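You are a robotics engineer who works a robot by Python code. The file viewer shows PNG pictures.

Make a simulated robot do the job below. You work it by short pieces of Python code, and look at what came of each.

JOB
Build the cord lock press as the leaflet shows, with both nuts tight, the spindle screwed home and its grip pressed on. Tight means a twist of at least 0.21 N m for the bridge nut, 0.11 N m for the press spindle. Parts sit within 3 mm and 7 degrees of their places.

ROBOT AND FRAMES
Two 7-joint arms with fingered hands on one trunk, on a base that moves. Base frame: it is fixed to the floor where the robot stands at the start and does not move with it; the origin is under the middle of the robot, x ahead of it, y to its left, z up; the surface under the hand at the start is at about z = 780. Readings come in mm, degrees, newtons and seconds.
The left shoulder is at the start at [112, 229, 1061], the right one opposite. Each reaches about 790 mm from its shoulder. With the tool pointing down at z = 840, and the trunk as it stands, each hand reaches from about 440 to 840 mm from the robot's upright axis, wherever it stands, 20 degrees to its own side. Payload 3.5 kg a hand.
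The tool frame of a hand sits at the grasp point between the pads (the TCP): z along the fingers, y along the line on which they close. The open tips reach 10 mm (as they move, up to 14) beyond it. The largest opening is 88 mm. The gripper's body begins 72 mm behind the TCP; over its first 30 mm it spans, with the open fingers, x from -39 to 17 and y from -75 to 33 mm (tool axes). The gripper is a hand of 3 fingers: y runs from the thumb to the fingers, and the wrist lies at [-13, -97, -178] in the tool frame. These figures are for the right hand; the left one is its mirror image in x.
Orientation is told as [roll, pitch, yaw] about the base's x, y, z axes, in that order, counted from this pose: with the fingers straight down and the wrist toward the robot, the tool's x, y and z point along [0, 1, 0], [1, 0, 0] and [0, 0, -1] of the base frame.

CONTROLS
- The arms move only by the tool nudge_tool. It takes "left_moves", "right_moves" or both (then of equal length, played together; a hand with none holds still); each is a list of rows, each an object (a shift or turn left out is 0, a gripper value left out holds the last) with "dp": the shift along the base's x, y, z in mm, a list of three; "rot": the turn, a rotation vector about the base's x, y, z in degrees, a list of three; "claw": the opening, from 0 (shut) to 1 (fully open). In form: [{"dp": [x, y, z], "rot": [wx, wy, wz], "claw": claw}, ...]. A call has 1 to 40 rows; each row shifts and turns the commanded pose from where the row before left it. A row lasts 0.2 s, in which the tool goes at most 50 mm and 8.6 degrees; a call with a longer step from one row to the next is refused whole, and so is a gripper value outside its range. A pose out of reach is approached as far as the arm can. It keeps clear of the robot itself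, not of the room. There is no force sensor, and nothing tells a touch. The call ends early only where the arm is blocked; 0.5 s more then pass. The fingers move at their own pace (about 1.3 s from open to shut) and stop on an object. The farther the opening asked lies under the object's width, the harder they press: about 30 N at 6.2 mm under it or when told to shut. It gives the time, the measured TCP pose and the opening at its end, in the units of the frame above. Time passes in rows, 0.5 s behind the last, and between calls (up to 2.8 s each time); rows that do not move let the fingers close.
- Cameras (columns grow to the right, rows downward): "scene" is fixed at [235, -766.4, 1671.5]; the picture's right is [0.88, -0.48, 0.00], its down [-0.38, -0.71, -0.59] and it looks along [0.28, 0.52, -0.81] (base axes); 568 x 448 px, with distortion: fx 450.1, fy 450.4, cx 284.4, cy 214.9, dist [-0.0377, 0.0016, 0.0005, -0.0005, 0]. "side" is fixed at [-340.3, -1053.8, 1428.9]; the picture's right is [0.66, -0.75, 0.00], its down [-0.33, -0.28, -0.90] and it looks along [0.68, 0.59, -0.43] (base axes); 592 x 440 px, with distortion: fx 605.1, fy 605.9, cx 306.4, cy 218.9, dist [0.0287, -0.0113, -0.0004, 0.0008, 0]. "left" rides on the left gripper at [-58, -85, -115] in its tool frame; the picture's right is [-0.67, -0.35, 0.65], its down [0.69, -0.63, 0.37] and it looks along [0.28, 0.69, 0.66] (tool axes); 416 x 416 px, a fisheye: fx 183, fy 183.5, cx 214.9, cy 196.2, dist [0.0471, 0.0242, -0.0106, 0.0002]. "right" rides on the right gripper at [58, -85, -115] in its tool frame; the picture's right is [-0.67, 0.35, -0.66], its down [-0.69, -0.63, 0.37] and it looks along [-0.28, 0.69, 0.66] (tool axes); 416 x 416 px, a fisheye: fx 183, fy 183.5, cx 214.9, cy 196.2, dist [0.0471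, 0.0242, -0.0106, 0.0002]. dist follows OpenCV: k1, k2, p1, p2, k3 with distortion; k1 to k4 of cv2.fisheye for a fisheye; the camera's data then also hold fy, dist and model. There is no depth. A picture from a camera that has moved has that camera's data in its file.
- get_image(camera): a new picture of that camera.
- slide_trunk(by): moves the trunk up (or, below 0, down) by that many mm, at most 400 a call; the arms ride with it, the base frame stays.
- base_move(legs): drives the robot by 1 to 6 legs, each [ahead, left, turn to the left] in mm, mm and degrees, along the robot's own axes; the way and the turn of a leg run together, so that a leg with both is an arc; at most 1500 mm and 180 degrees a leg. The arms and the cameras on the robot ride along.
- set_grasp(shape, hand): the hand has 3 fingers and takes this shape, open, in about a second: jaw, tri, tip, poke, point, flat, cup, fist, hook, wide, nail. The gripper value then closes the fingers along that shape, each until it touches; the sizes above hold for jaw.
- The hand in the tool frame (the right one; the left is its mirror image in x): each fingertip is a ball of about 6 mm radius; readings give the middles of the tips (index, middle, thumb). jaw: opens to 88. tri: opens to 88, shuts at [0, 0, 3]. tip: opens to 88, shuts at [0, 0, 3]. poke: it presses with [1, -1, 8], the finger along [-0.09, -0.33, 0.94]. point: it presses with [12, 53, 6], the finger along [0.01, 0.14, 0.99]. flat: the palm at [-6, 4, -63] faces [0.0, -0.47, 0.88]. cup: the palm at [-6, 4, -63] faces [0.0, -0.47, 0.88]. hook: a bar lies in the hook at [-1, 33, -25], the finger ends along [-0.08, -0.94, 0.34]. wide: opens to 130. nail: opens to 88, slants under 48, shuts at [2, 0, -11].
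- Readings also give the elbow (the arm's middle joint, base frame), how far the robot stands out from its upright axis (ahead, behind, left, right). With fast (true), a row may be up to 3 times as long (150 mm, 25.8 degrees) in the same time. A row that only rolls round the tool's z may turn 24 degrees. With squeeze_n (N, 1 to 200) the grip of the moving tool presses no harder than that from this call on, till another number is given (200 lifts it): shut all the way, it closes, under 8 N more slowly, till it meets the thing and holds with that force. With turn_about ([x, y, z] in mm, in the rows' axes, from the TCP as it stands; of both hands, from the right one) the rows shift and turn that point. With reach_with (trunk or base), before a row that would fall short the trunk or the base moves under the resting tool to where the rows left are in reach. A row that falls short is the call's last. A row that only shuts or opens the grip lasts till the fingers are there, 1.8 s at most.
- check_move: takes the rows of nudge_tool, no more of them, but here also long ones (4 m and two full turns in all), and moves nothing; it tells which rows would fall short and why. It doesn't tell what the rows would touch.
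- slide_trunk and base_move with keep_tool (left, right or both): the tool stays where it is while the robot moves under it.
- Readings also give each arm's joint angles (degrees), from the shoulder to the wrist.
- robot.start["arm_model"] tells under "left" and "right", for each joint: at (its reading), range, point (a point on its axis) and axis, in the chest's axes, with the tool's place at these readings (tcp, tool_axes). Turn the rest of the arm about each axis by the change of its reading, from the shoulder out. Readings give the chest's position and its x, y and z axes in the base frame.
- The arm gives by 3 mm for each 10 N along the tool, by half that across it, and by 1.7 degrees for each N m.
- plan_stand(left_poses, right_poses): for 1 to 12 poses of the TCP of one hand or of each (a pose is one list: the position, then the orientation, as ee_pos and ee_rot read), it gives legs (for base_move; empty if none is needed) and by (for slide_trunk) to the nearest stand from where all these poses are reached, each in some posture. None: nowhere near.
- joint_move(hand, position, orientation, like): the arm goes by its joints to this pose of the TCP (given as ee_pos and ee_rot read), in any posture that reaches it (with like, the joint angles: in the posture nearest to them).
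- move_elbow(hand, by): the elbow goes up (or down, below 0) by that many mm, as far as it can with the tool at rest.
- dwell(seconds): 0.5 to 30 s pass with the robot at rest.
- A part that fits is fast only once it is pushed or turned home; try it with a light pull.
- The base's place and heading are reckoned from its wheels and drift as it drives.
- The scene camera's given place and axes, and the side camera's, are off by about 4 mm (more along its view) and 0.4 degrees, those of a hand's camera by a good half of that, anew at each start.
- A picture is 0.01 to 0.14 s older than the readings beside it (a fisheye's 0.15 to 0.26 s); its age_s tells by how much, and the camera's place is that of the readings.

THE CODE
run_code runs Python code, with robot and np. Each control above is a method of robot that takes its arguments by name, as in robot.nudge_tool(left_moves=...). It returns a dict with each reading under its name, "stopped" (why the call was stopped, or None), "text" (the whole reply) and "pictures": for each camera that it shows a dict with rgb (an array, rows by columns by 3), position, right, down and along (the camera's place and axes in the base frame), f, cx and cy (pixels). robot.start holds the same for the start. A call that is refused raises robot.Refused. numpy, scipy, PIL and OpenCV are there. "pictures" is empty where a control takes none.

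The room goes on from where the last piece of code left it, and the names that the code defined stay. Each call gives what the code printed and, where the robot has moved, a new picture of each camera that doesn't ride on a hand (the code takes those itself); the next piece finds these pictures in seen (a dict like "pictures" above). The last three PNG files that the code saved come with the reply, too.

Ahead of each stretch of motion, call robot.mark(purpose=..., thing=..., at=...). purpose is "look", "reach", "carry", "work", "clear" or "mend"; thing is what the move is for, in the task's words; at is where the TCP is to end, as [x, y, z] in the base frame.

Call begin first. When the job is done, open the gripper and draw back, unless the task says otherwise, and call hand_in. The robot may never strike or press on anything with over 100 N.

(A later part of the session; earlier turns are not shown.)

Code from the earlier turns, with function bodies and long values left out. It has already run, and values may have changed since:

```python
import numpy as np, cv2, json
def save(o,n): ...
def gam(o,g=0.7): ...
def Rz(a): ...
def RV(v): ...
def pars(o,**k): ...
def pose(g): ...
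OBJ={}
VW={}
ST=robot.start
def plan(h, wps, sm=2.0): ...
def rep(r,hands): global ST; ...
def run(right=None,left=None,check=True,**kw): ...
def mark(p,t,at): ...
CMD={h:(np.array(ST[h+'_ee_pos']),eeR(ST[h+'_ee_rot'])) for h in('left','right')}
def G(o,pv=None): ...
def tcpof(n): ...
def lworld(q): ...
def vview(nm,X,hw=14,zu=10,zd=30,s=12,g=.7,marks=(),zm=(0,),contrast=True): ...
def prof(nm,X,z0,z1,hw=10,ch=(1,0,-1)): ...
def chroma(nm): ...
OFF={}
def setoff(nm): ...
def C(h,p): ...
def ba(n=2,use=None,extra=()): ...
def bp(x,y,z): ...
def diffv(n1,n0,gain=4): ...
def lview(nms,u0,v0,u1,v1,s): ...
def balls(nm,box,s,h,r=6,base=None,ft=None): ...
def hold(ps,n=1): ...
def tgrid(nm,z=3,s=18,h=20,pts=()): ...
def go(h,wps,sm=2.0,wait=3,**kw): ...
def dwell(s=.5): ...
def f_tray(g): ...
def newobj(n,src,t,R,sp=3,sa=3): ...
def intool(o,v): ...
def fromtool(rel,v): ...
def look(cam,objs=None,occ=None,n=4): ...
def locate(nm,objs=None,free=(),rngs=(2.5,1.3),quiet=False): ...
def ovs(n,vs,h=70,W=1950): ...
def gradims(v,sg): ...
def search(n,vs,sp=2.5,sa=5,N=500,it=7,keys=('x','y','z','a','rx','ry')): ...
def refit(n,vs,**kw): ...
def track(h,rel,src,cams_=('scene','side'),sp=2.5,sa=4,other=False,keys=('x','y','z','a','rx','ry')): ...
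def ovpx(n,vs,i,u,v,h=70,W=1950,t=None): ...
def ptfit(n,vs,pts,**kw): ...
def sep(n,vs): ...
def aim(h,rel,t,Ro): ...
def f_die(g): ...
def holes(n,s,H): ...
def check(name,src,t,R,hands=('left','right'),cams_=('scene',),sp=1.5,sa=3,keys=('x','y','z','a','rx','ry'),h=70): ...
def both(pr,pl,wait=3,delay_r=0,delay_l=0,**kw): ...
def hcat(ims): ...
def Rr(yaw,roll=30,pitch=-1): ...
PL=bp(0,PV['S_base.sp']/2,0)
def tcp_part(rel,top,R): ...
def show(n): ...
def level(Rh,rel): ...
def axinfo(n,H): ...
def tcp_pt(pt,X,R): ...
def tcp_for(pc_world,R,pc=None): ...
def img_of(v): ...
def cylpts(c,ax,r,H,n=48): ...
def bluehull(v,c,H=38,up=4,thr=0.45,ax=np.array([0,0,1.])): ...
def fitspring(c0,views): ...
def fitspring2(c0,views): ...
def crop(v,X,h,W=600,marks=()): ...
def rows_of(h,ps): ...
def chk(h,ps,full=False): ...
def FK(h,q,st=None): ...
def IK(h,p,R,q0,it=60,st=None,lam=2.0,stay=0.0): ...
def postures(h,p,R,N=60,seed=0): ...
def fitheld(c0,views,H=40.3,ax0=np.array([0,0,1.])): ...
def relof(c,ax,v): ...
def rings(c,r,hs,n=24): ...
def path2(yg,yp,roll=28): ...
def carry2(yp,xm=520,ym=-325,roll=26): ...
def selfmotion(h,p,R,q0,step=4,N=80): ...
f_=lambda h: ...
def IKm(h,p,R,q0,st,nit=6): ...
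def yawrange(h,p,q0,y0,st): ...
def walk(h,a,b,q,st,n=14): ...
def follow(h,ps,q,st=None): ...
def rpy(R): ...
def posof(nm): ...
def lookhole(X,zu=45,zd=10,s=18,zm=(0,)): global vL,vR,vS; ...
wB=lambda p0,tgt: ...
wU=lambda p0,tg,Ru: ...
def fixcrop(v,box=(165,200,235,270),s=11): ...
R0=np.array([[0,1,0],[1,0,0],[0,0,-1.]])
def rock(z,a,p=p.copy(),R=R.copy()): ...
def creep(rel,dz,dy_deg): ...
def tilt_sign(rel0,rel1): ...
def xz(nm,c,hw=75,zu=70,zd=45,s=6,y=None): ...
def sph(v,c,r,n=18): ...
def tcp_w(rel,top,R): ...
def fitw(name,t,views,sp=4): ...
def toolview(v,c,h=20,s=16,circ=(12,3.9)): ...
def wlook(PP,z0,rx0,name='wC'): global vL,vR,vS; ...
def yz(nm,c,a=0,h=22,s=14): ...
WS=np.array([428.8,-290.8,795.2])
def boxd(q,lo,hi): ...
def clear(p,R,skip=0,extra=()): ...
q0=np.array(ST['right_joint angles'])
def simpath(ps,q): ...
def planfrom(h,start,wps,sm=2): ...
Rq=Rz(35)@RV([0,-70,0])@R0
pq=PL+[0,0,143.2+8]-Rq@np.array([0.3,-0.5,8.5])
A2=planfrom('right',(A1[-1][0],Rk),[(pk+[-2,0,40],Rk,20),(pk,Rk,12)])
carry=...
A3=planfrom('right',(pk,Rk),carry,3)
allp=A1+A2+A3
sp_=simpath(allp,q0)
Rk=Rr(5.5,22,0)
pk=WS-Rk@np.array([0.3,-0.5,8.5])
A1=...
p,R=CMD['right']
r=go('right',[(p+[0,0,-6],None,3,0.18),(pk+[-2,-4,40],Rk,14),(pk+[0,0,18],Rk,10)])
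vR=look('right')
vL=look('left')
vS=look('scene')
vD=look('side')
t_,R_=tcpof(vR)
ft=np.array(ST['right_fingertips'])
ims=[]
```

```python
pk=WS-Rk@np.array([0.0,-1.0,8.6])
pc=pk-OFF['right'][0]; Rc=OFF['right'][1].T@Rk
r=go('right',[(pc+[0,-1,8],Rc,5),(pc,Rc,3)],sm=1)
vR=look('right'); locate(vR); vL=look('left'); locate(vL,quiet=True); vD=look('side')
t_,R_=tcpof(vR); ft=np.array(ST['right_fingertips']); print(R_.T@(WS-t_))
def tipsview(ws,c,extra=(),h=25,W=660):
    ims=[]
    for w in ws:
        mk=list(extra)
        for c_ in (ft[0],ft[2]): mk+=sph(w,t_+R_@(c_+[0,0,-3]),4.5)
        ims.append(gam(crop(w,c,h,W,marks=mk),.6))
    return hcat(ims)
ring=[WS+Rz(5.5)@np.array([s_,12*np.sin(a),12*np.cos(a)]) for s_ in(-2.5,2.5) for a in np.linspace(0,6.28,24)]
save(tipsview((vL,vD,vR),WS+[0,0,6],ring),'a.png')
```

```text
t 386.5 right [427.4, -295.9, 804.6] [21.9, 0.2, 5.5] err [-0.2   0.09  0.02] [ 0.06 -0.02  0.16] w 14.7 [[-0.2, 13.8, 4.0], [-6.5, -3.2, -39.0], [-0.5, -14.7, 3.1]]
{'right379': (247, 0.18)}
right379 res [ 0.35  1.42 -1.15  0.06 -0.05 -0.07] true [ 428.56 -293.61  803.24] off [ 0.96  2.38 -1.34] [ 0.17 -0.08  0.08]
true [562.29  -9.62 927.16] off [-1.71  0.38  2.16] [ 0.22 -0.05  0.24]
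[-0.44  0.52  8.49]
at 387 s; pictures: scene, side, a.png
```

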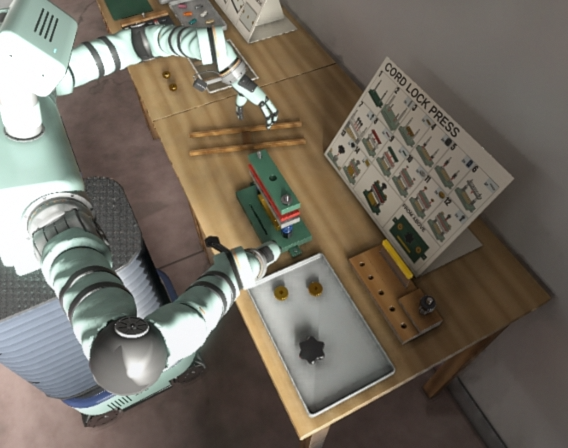

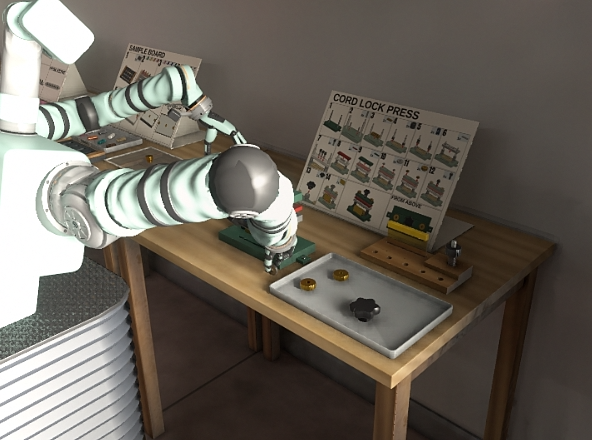

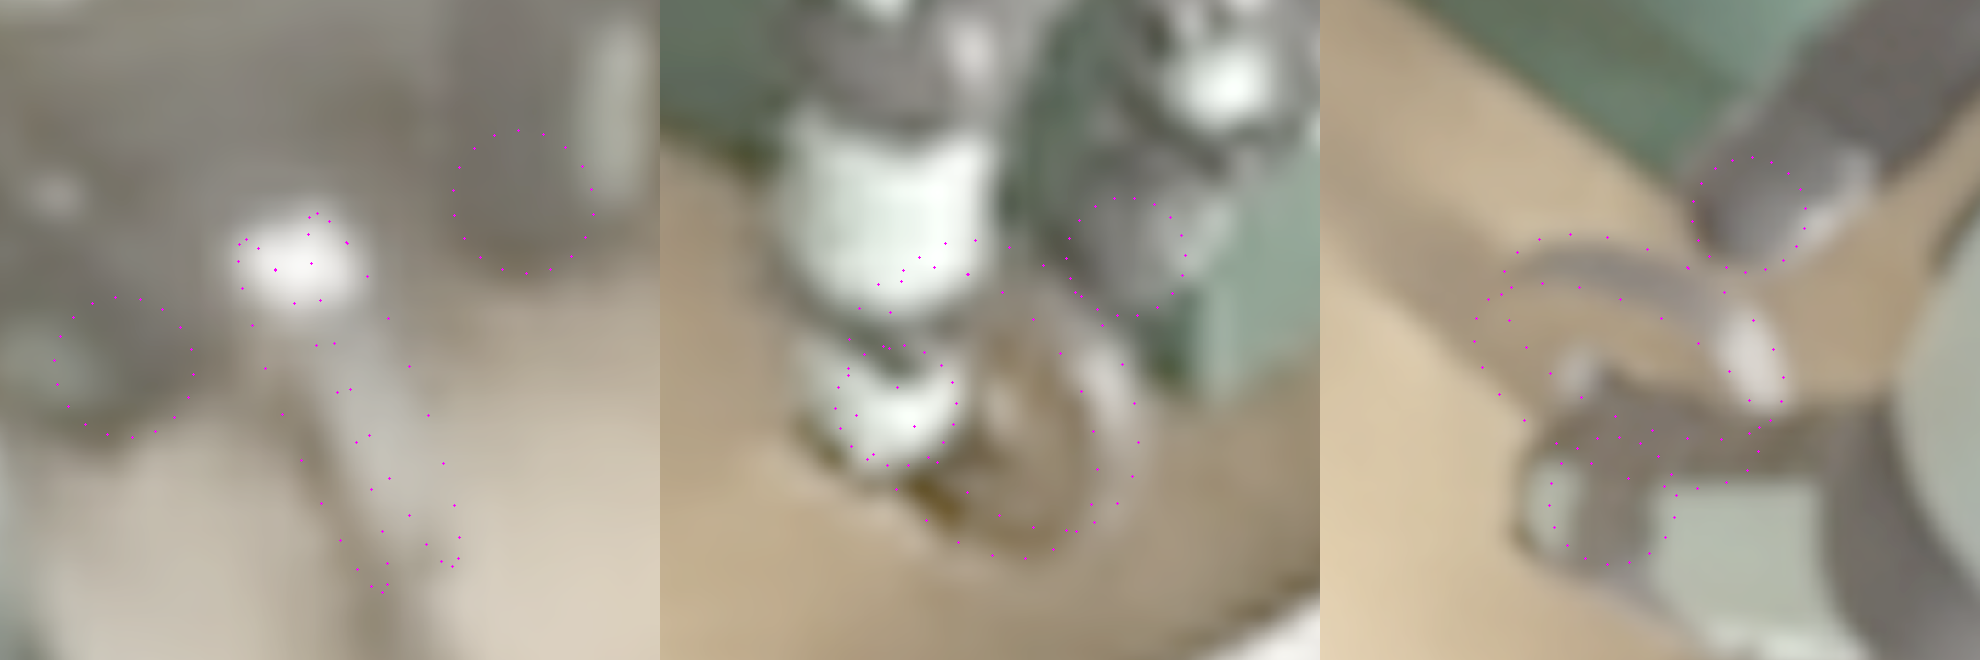

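```python
p,R=CMD['right']
pd=p+[1.0,0.1,0]
r=run(right=[[pd,R,None],[pd,R,None],[pd,R,0.0]]+[[pd,R,None]]*3,squeeze_n=7)
vR=look('right'); locate(vR); vL=look('left'); locate(vL,quiet=True); vD=look('side')
t_,R_=tcpof(vR); ft=np.array(ST['right_fingertips']); print(R_.T@(WS-t_))
save(tipsview((vL,vD,vR),WS+[0,0,6],ring),'a.png')
```

```text
t 388.6 right [427.9, -295.0, 804.0] [21.9, 0.2, 5.5] err [-0.7   0.89 -0.58] [ 0.06 -0.02  0.16] w 0.1 [[0.7, 4.1, 5.0], [-7.5, -3.1, -44.9], [0.2, -8.0, 2.2]]
{'right382': (247, 0.22)}
right382 res [ 1.6   1.74 -0.79  0.06 -0.07 -0.08] true [ 429.39 -293.57  803.34] off [ 0.79  2.31 -1.24] [ 0.15 -0.08  0.04]
true [562.22  -9.63 927.17] off [-1.78  0.37  2.17] [ 0.19 -0.02  0.23]
[-0.44 -0.31  8.6 ]
at 389 s; pictures: scene, side, a.png
```

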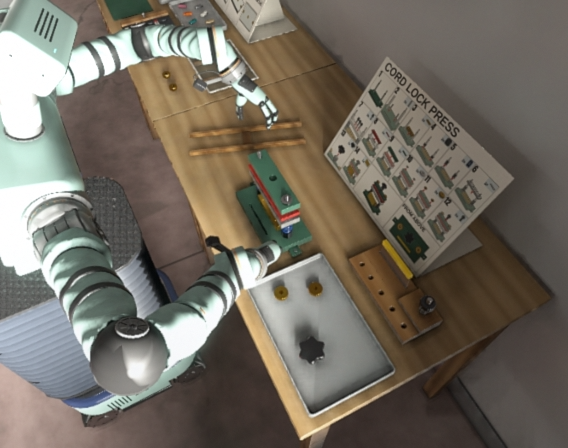

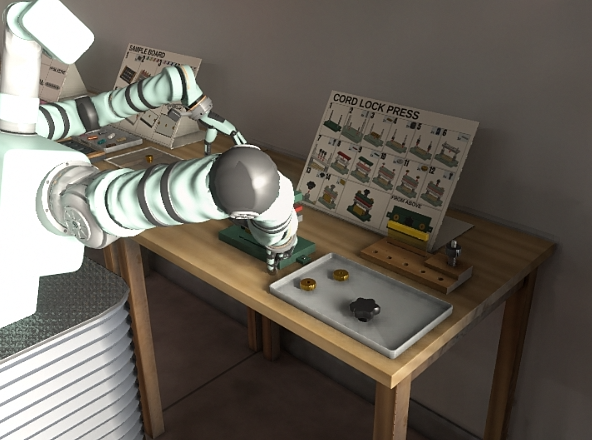

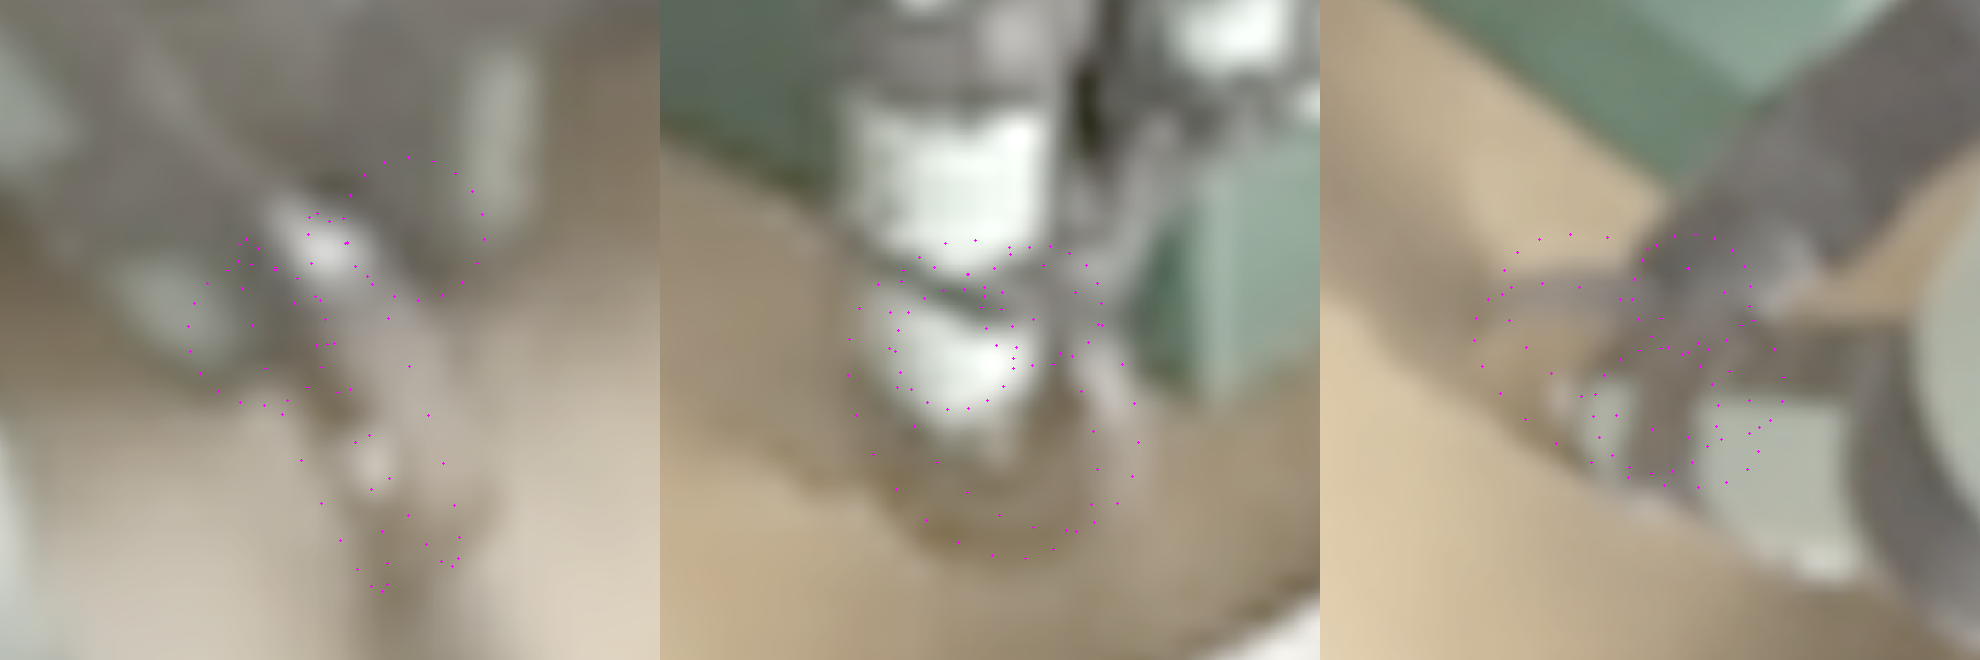

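```python
mark('carry','washer',list(PL+[0,0,145]))
p,R=CMD['right']
r=run(right=hold([[p+np.array(d),R,None] for d in ([0,0,3],[0,-1,9],[0,-2,17],[0,-3,26])],3))
vR=look('right'); locate(vR); vL=look('left'); locate(vL,quiet=True); vD=look('side'); vS=look('scene')
t_,R_=tcpof(vR); ft=np.array(ST['right_fingertips'])
def wring(c,nrm):
    nrm=np.array(nrm,float)/np.linalg.norm(nrm); a=np.cross(nrm,[0.3,0.5,0.8]); a/=np.linalg.norm(a); b=np.cross(nrm,a)
    return [c+s_*nrm+12*(np.cos(t)*a+np.sin(t)*b) for s_ in(-2.5,2.5) for t in np.linspace(0,6.28,28)]+[c+s_*nrm+3.9*(np.cos(t)*a+np.sin(t)*b) for s_ in(-2.5,2.5) for t in np.linspace(0,6.28,10)]
c=t_+R_@np.array([-0.4,-2.5,8.6])
save(tipsview((vL,vD,vR),c,wring(c,R_@np.array([0,1,0.15]))),'a.png')
```

```text
t 390.1 right [429.3, -298.6, 828.6] [21.9, 0.2, 5.5] err [ 0.7   0.29 -1.98] [ 0.06 -0.02  0.16] w 0.1 [[0.7, 4.1, 5.0], [-6.3, -2.0, -49.2], [0.2, -8.0, 2.2]]
{'right385': (272, 0.15)}
right385 res [ 0.06  2.24 -0.29  0.04 -0.11 -0.06] true [ 429.89 -296.17  829.26] off [ 1.28  2.72 -1.33] [ 0.12 -0.15  0.03]
true [562.32  -9.59 927.1 ] off [-1.68  0.41  2.1 ] [ 0.23 -0.03  0.24]
at 390 s; pictures: scene, side, a.png
```

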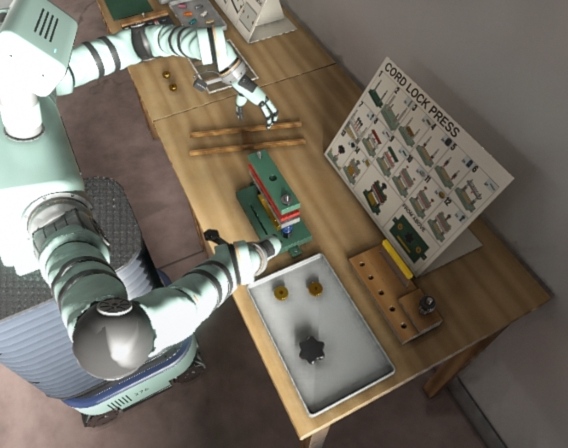

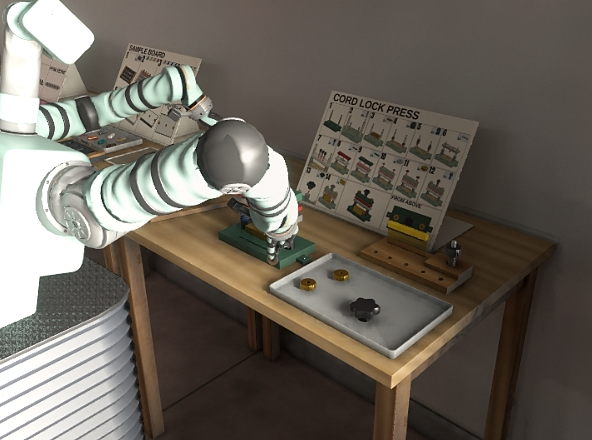

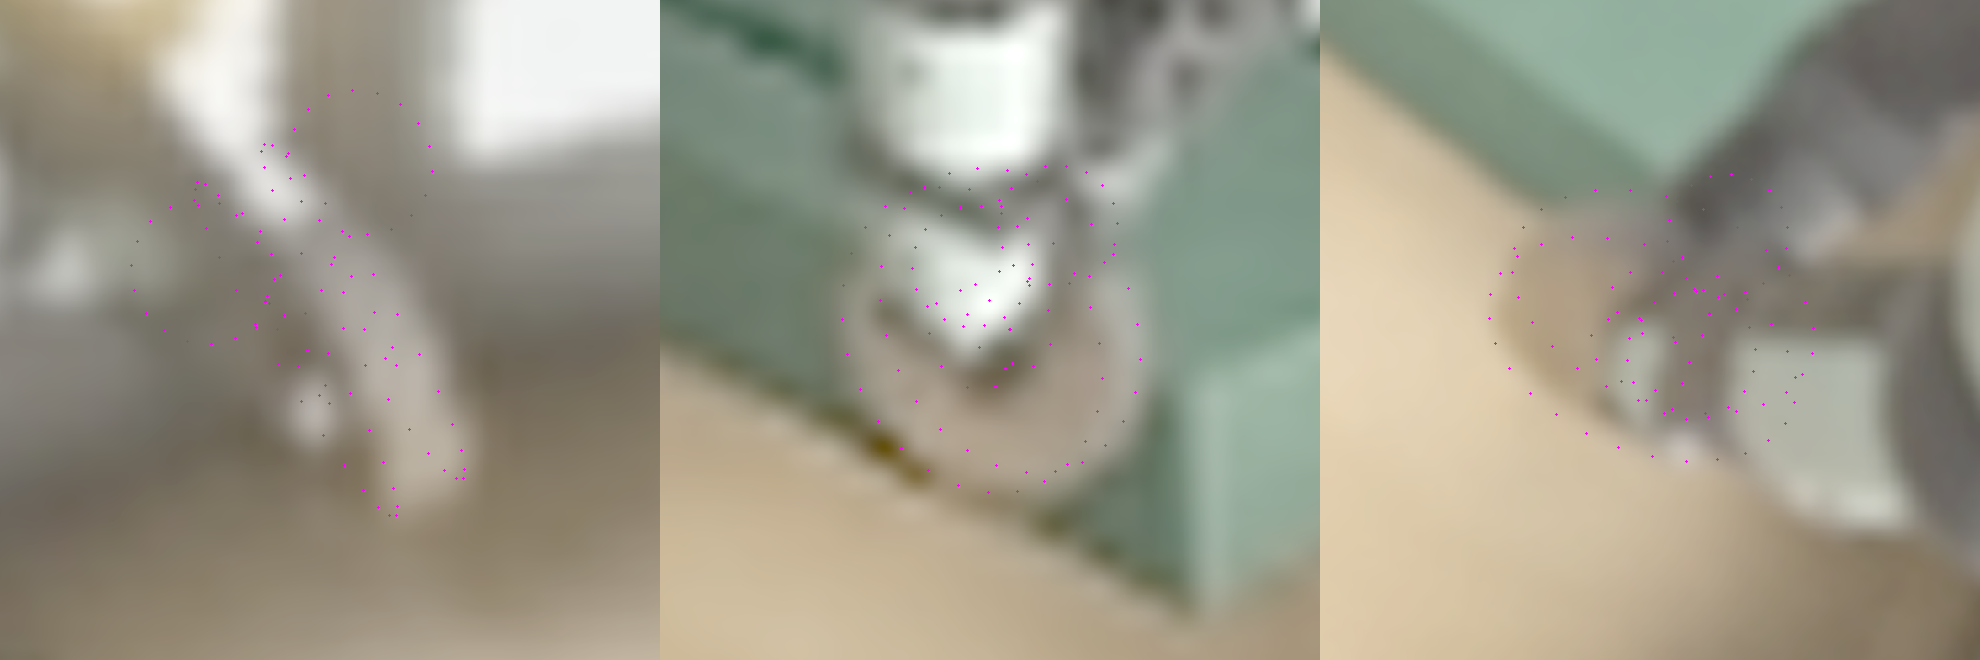

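```python
cW=np.array([-0.6,-2.5,9.1]); nW=np.array([-0.1,1,0.15])
Rq=Rz(35)@RV([0,-76,0])@R0
pq=PL+[0,0,143.2+11]-Rq@cW-np.array([0.5,0.5,-1.5])
carry=[(np.array([458,-338,900.]),Rr(28,8,-18),22),(np.array([484,-308,975.]),Rr(42,0,-48),24),(np.array([502,-195,977.]),Rr(38,0,-72),26),(pq,Rq,15)]
A3=plan('right',carry,3)
print(len(A3),chk('right',A3+[[pq-[0,0,13],Rq,None]]),min(clear(a_,b_)[0] for a_,b_,c_ in A3),clear(pq-[0,0,12],Rq))
r=run(right=hold(A3,3))
print(ST['right_joint angles'],ST['right_elbow'])
def flook(dz=0):
    global vR,vL,vD,vS,t_,R_,ft
    vR=look('right'); locate(vR); vL=look('left'); locate(vL,quiet=True); vD=look('side'); vS=look('scene')
    t_,R_=tcpof(vR); ft=np.array(ST['right_fingertips']); c=t_+R_@cW; print('centre rel stud top',c-PL-[0,0,143.2],'normal',R_@nW)
    stud=[PL+[3.5*np.cos(a),3.5*np.sin(a),z] for z in(143.2,125) for a in np.linspace(0,6.28,12)]
    save(tipsview((vL,vS,vR),c+[0,0,-4],wring(c,R_@nW)+stud,h=22),'a.png')
    save(hcat([vview(w,PL+[0,0,143.2],hw=18,zu=24,zd=18,s=13) for w in (vR,vL,vS,vD)]),'b.png')
flook()
```

```text
21 every row is in reach 17.3 (np.float64(6.6), 'plates', (0, -14, -16))
t 395.8 right [510.0, -127.0, 962.7] [0.9, -75.8, 34.5] err [-0.72  0.64 -1.5 ] [0.07 0.29 0.37] w 0.1 [[1.5, 5.1, 4.3], [-6.3, -2.0, -49.2], [0.2, -8.0, 2.2]]
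[47.6, 77.0, -52.9, 136.8, 98.7, 54.4, -66.2] [234.9, -506.1, 970.5]
{'right389': (71, 0.46)}
right389 res [ 0.1   0.07  0.85  0.02 -0.19  0.11] true [ 510.43 -126.7   963.65] off [-0.28  0.94 -0.55] [0.16 0.06 0.47]
true [562.29  -9.3  927.31] off [-1.71  0.7   2.31] [0.19 0.01 0.22]
centre rel stud top [-0.82  0.51 11.95] normal [0.37 0.14 0.93]
at 396 s; pictures: scene, side, a.png, b.png
```

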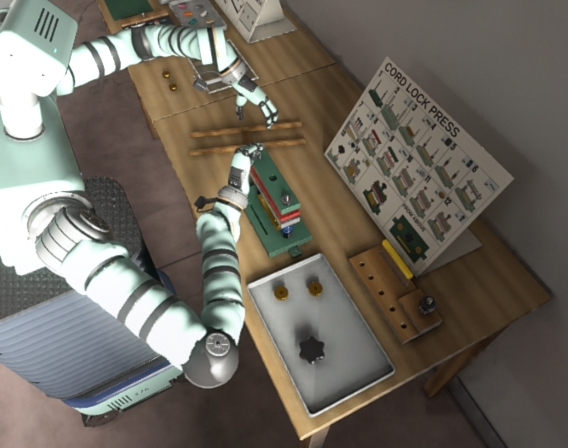

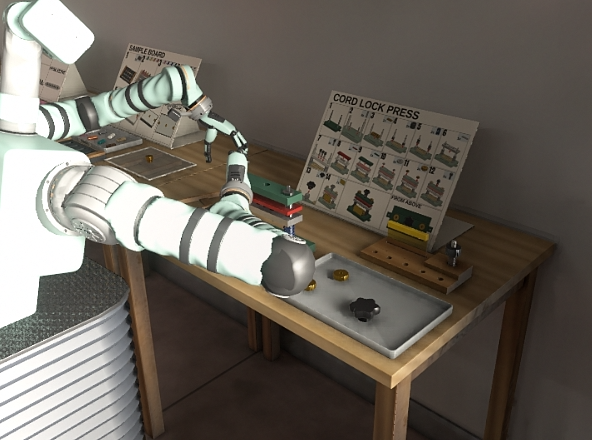

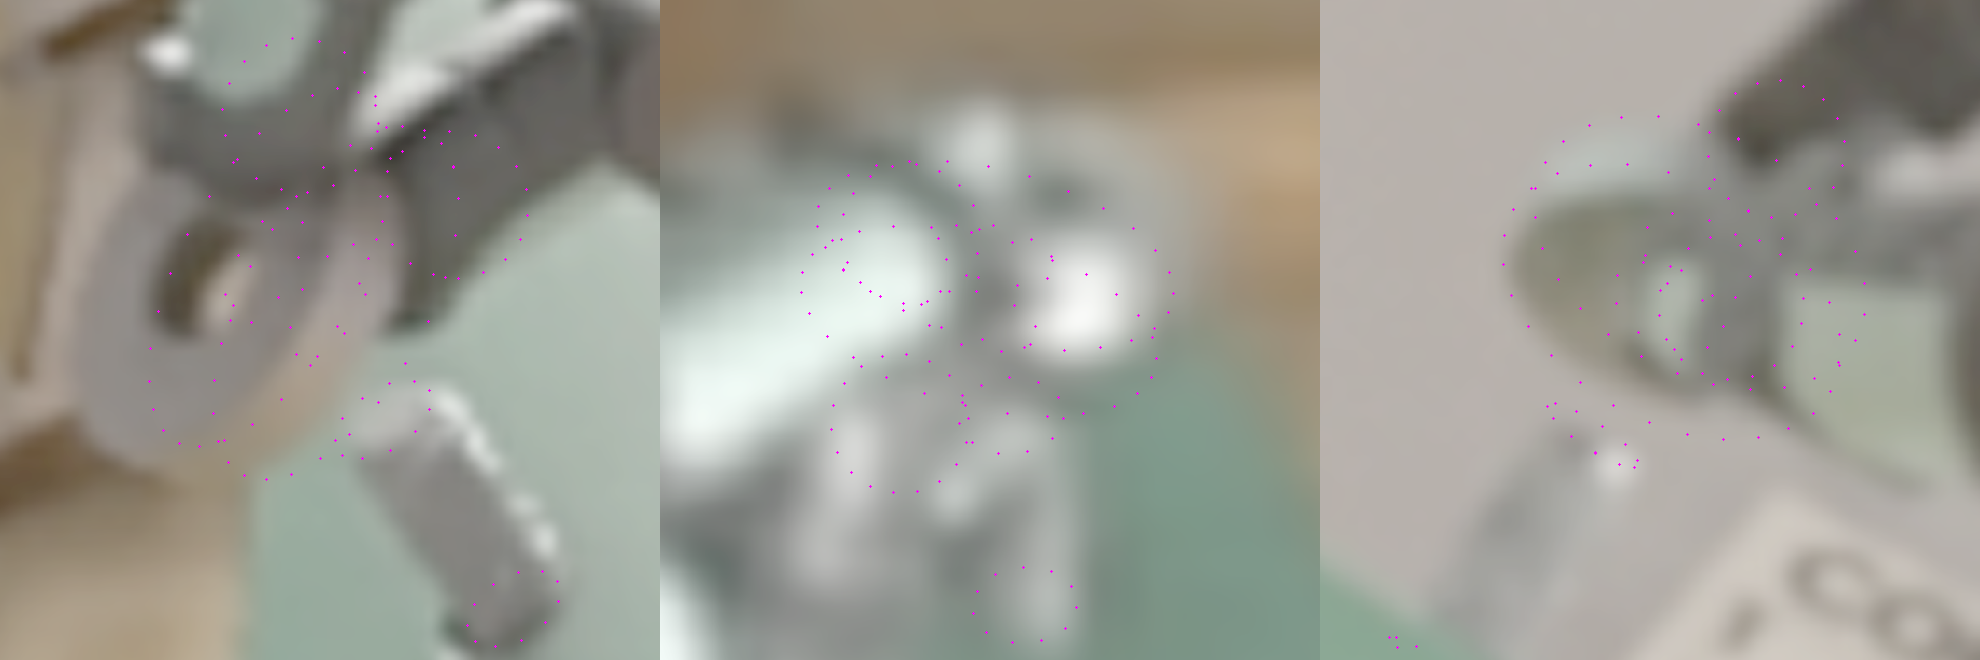

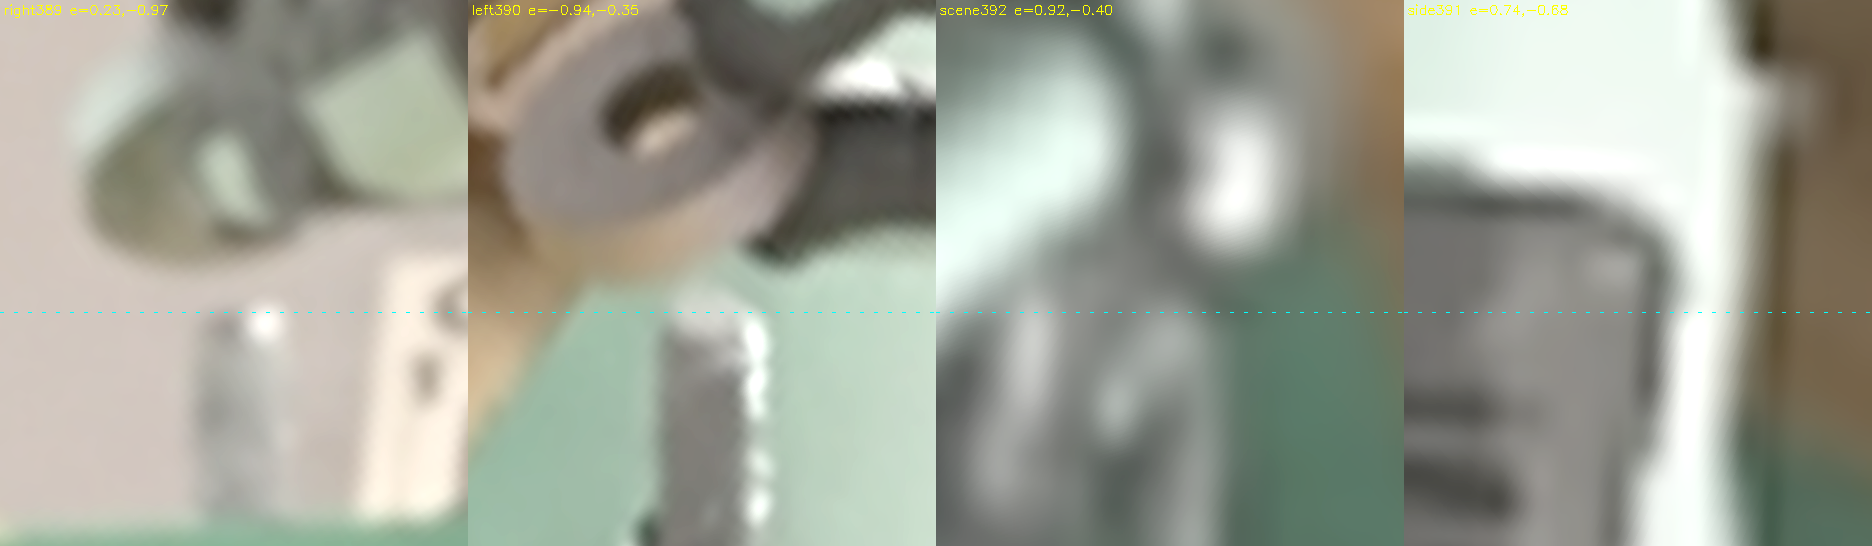

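```python
def fitring(c,nrm,views,name='wC',sp=0.8):
    nrm=np.array(nrm,float)/np.linalg.norm(nrm); w=np.cross([0,0,1.],nrm); rv=w/np.linalg.norm(w)*np.degrees(np.arccos(nrm[2]))
    OBJ[name]=OBJ['w2']; t=c+2.3*nrm
    pars(name,x=(t[0],sp),y=(t[1],sp),z=(t[2],sp),a=(0,0),rx=(rv[0],8),ry=(rv[1],8))
    for w in views: VW[w]['objs']=[o for o in VW[w]['objs'] if o!=name]+[name]
    refit(name,views,sp=sp,sa=8,keys=('x','y','z','rx','ry'))
    t,Rm=pose(G(name)); return t-2.3*Rm[:,2],Rm[:,2]
c,nr=fitring(PL+[3.1,2.4,143.2+13],[0.42,0.2,0.88],[vL]); print(c-PL-[0,0,143.2],nr,np.degrees(np.arccos(nr[2])))
save(gam(ovs('wC',[vL,vS,vR],20),.7),'a.png')
for pt in (-84,-90):
    Rq2=Rz(35)@RV([0,pt,0])@R0; pq2=PL+[0,0,143.2]-Rq2@cW
    print(pt,clear(pq2,Rq2),chk('right',[[pq2,Rq2,None]]))
```

```text
{'left390': (34, 0.24)}
wC {'x': 521.88, 'y': -120.6, 'z': 963.2, 'a': 0.0, 'rx': -17.23, 'ry': 16.73}
in tool [-102.65   58.8   -36.25] [  8.08 -23.57 -48.99] {'left390': 34}
[ 2.93  1.64 14.02] [0.28 0.29 0.91] 24.017531427810628
-84 (np.float64(2.4), 'plates', (0, -14, -16)) every row is in reach
-90 (np.float64(-0.3), 'plates', (0, -14, -16)) every row is in reach
at 396 s; pictures: scene, side, a.png
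```

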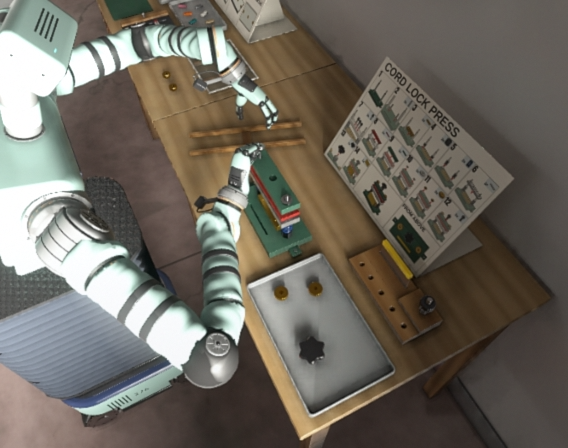

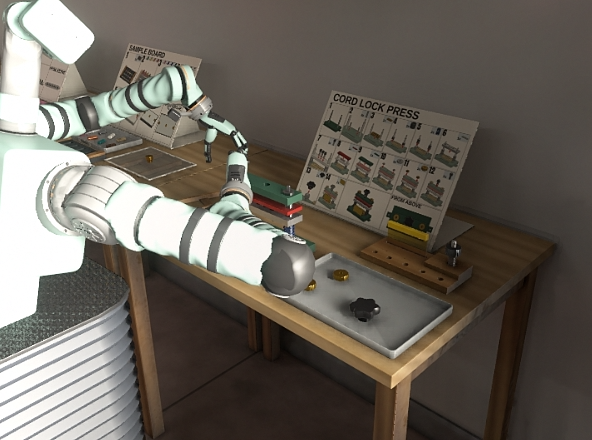

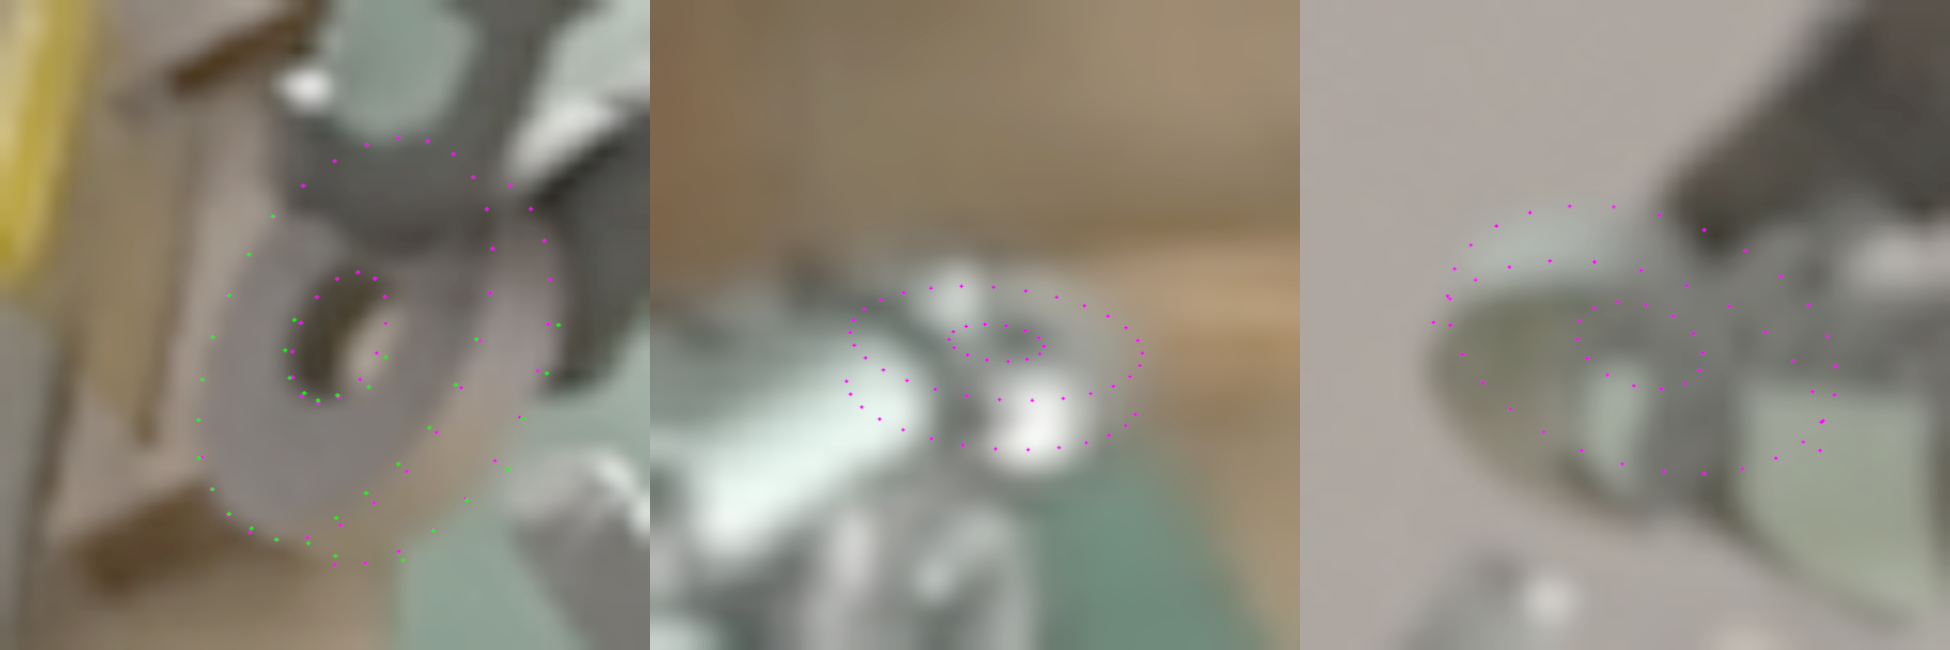

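```python
p,R=CMD['right']
cWv=np.array([-0.6,-2.5,9.1+3.3])   # washer centre from the commanded TCP
c0=p+R@cWv
axr=Rz(42)@np.array([0,-1.,0])
ps=[]
for f in (0.33,0.66,1.0):
    R1=RV(axr*8*f)@R; c1=c0+np.array([-2.7,-1.75,0])*min(1,f*1.5)+[0,0,-7.5*f]; ps.append([c1-R1@cWv,R1,None])
r=run(right=hold(ps,3))
def flook2(c,nr):
    global vR,vL,vD,vS
    vR=look('right'); locate(vR,quiet=True); vL=look('left'); locate(vL,quiet=True); vS=look('scene')
    c,nr=fitring(PL+np.array(c,float)+[0,0,143.2],nr,[vL]); print(c-PL-[0,0,143.2],nr,np.degrees(np.arccos(nr[2])))
    save(gam(ovs('wC',[vL,vS,vR],20),.7),'a.png')
    save(hcat([vview(w,PL+[0,0,143.2],hw=18,zu=20,zd=20,s=17) for w in (vR,vL,vS)]),'b.png')
flook2([0.3,0.25,6],[0.21,0.2,0.95])
```

```text
t 397.2 right [507.4, -130.3, 954.2] [7.3, -83.8, 27.6] err [-0.14 -0.48 -0.88] [-0.2  -0.03 -0.21] w 0.1 [[1.5, 5.1, 4.3], [-6.3, -2.0, -49.2], [0.2, -8.0, 2.2]]
true [ 507.67 -129.7   953.36] off [ 0.13  0.12 -1.72] [-0.18 -0.06 -0.18]
true [562.33  -9.27 927.41] off [-1.67  0.73  2.41] [0.17 0.03 0.21]
{'left394': (36, 0.18)}
wC {'x': 518.56, 'y': -123.05, 'z': 956.14, 'a': 0.0, 'rx': -13.56, 'ry': 7.5}
in tool [-106.84   58.56  -29.05] [  1.03 -16.1  -49.46] {'left394': 36}
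[-0.04 -0.68  6.85] [0.13 0.23 0.96] 15.496675668819192
at 397 s; pictures: scene, side, a.png, b.png
```

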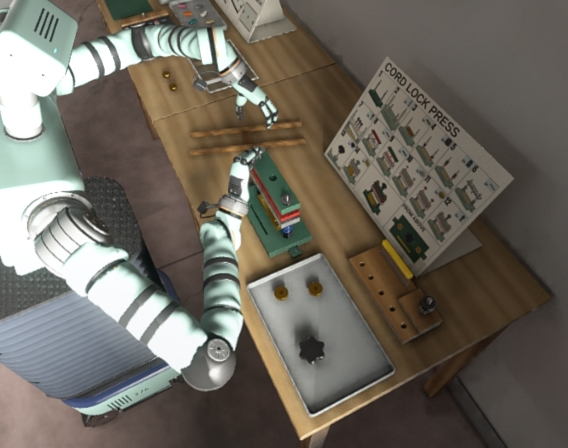

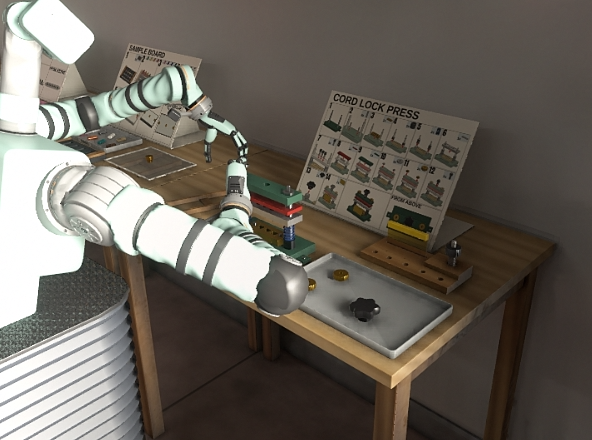

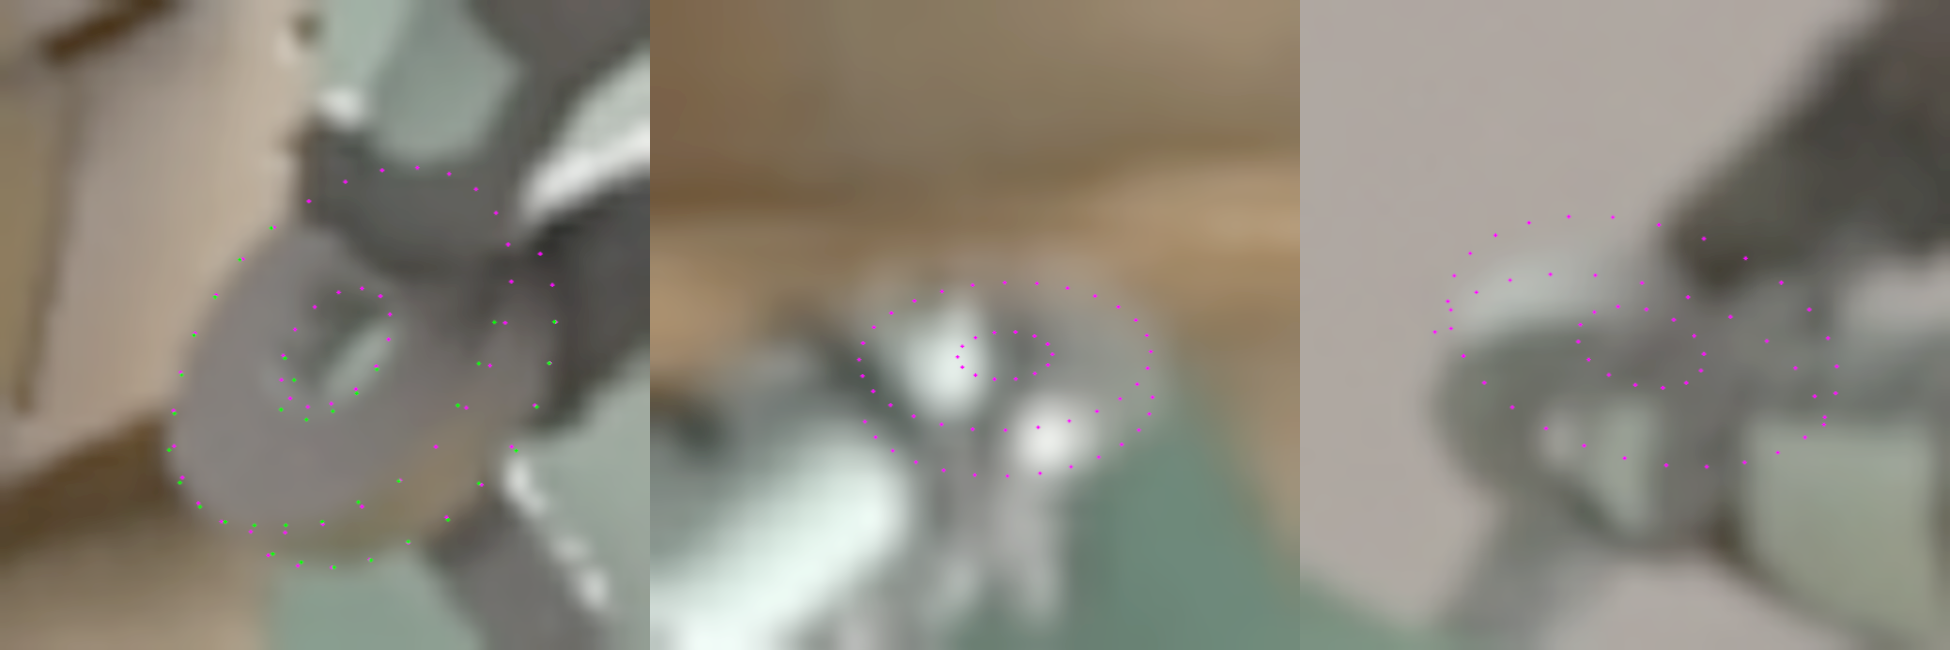

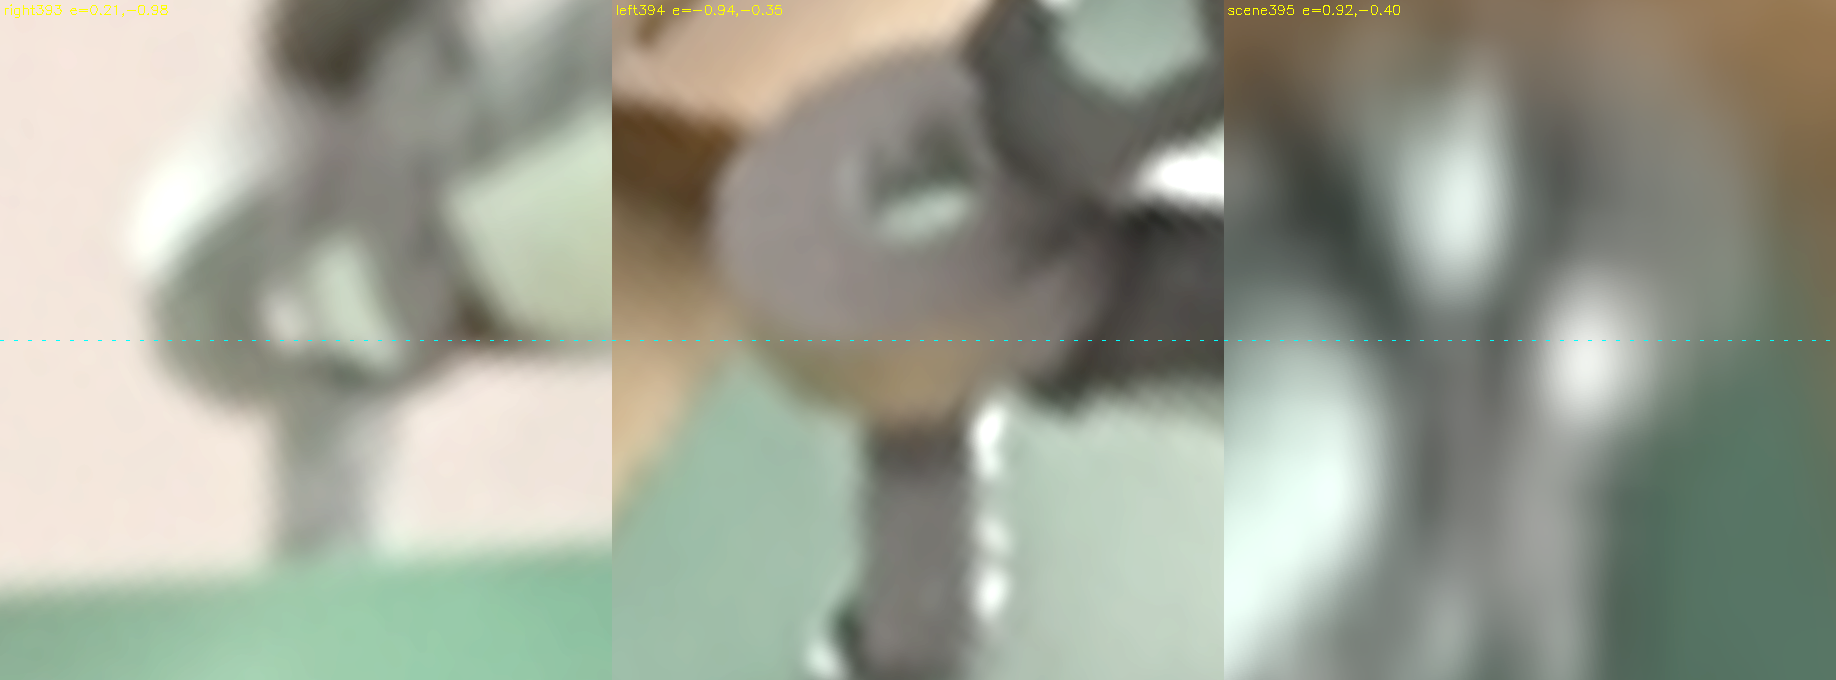

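```python
p,R=CMD['right']
ps=[[p+np.array(d),R,None] for d in ([-0.6,0.1,-1.5],[-0.6,0.1,-3],[-0.6,0.1,-4.5],[-0.6,0.1,-6],[-0.6,0.1,-7.5])]
r=run(right=hold(ps,3))
flook2([0.2,0.2,-1],[0.13,0.2,0.96])
```

```text
t 398.9 right [507.0, -129.5, 946.9] [7.1, -83.8, 27.8] err [ 0.06  0.22 -0.68] [-0.22 -0.04 -0.21] w 0.1 [[1.5, 5.1, 4.3], [-6.3, -2.0, -49.2], [0.2, -8.0, 2.2]]
true [ 506.65 -129.22  948.35] off [-0.29  0.5   0.77] [-0.19 -0.11 -0.1 ]
true [562.42  -9.2  927.3 ] off [-1.58  0.8   2.3 ] [0.17 0.03 0.22]
{'left397': (35, 0.25)}
wC {'x': 518.55, 'y': -122.81, 'z': 949.06, 'a': 0.0, 'rx': -11.51, 'ry': 6.0}
in tool [-106.82   58.37  -22.08] [  0.51 -13.53 -49.55] {'left397': 35}
[ 0.02 -0.36 -0.26] [0.1  0.2  0.97] 12.977018263307588
at 399 s; pictures: scene, side, a.png, b.png
```

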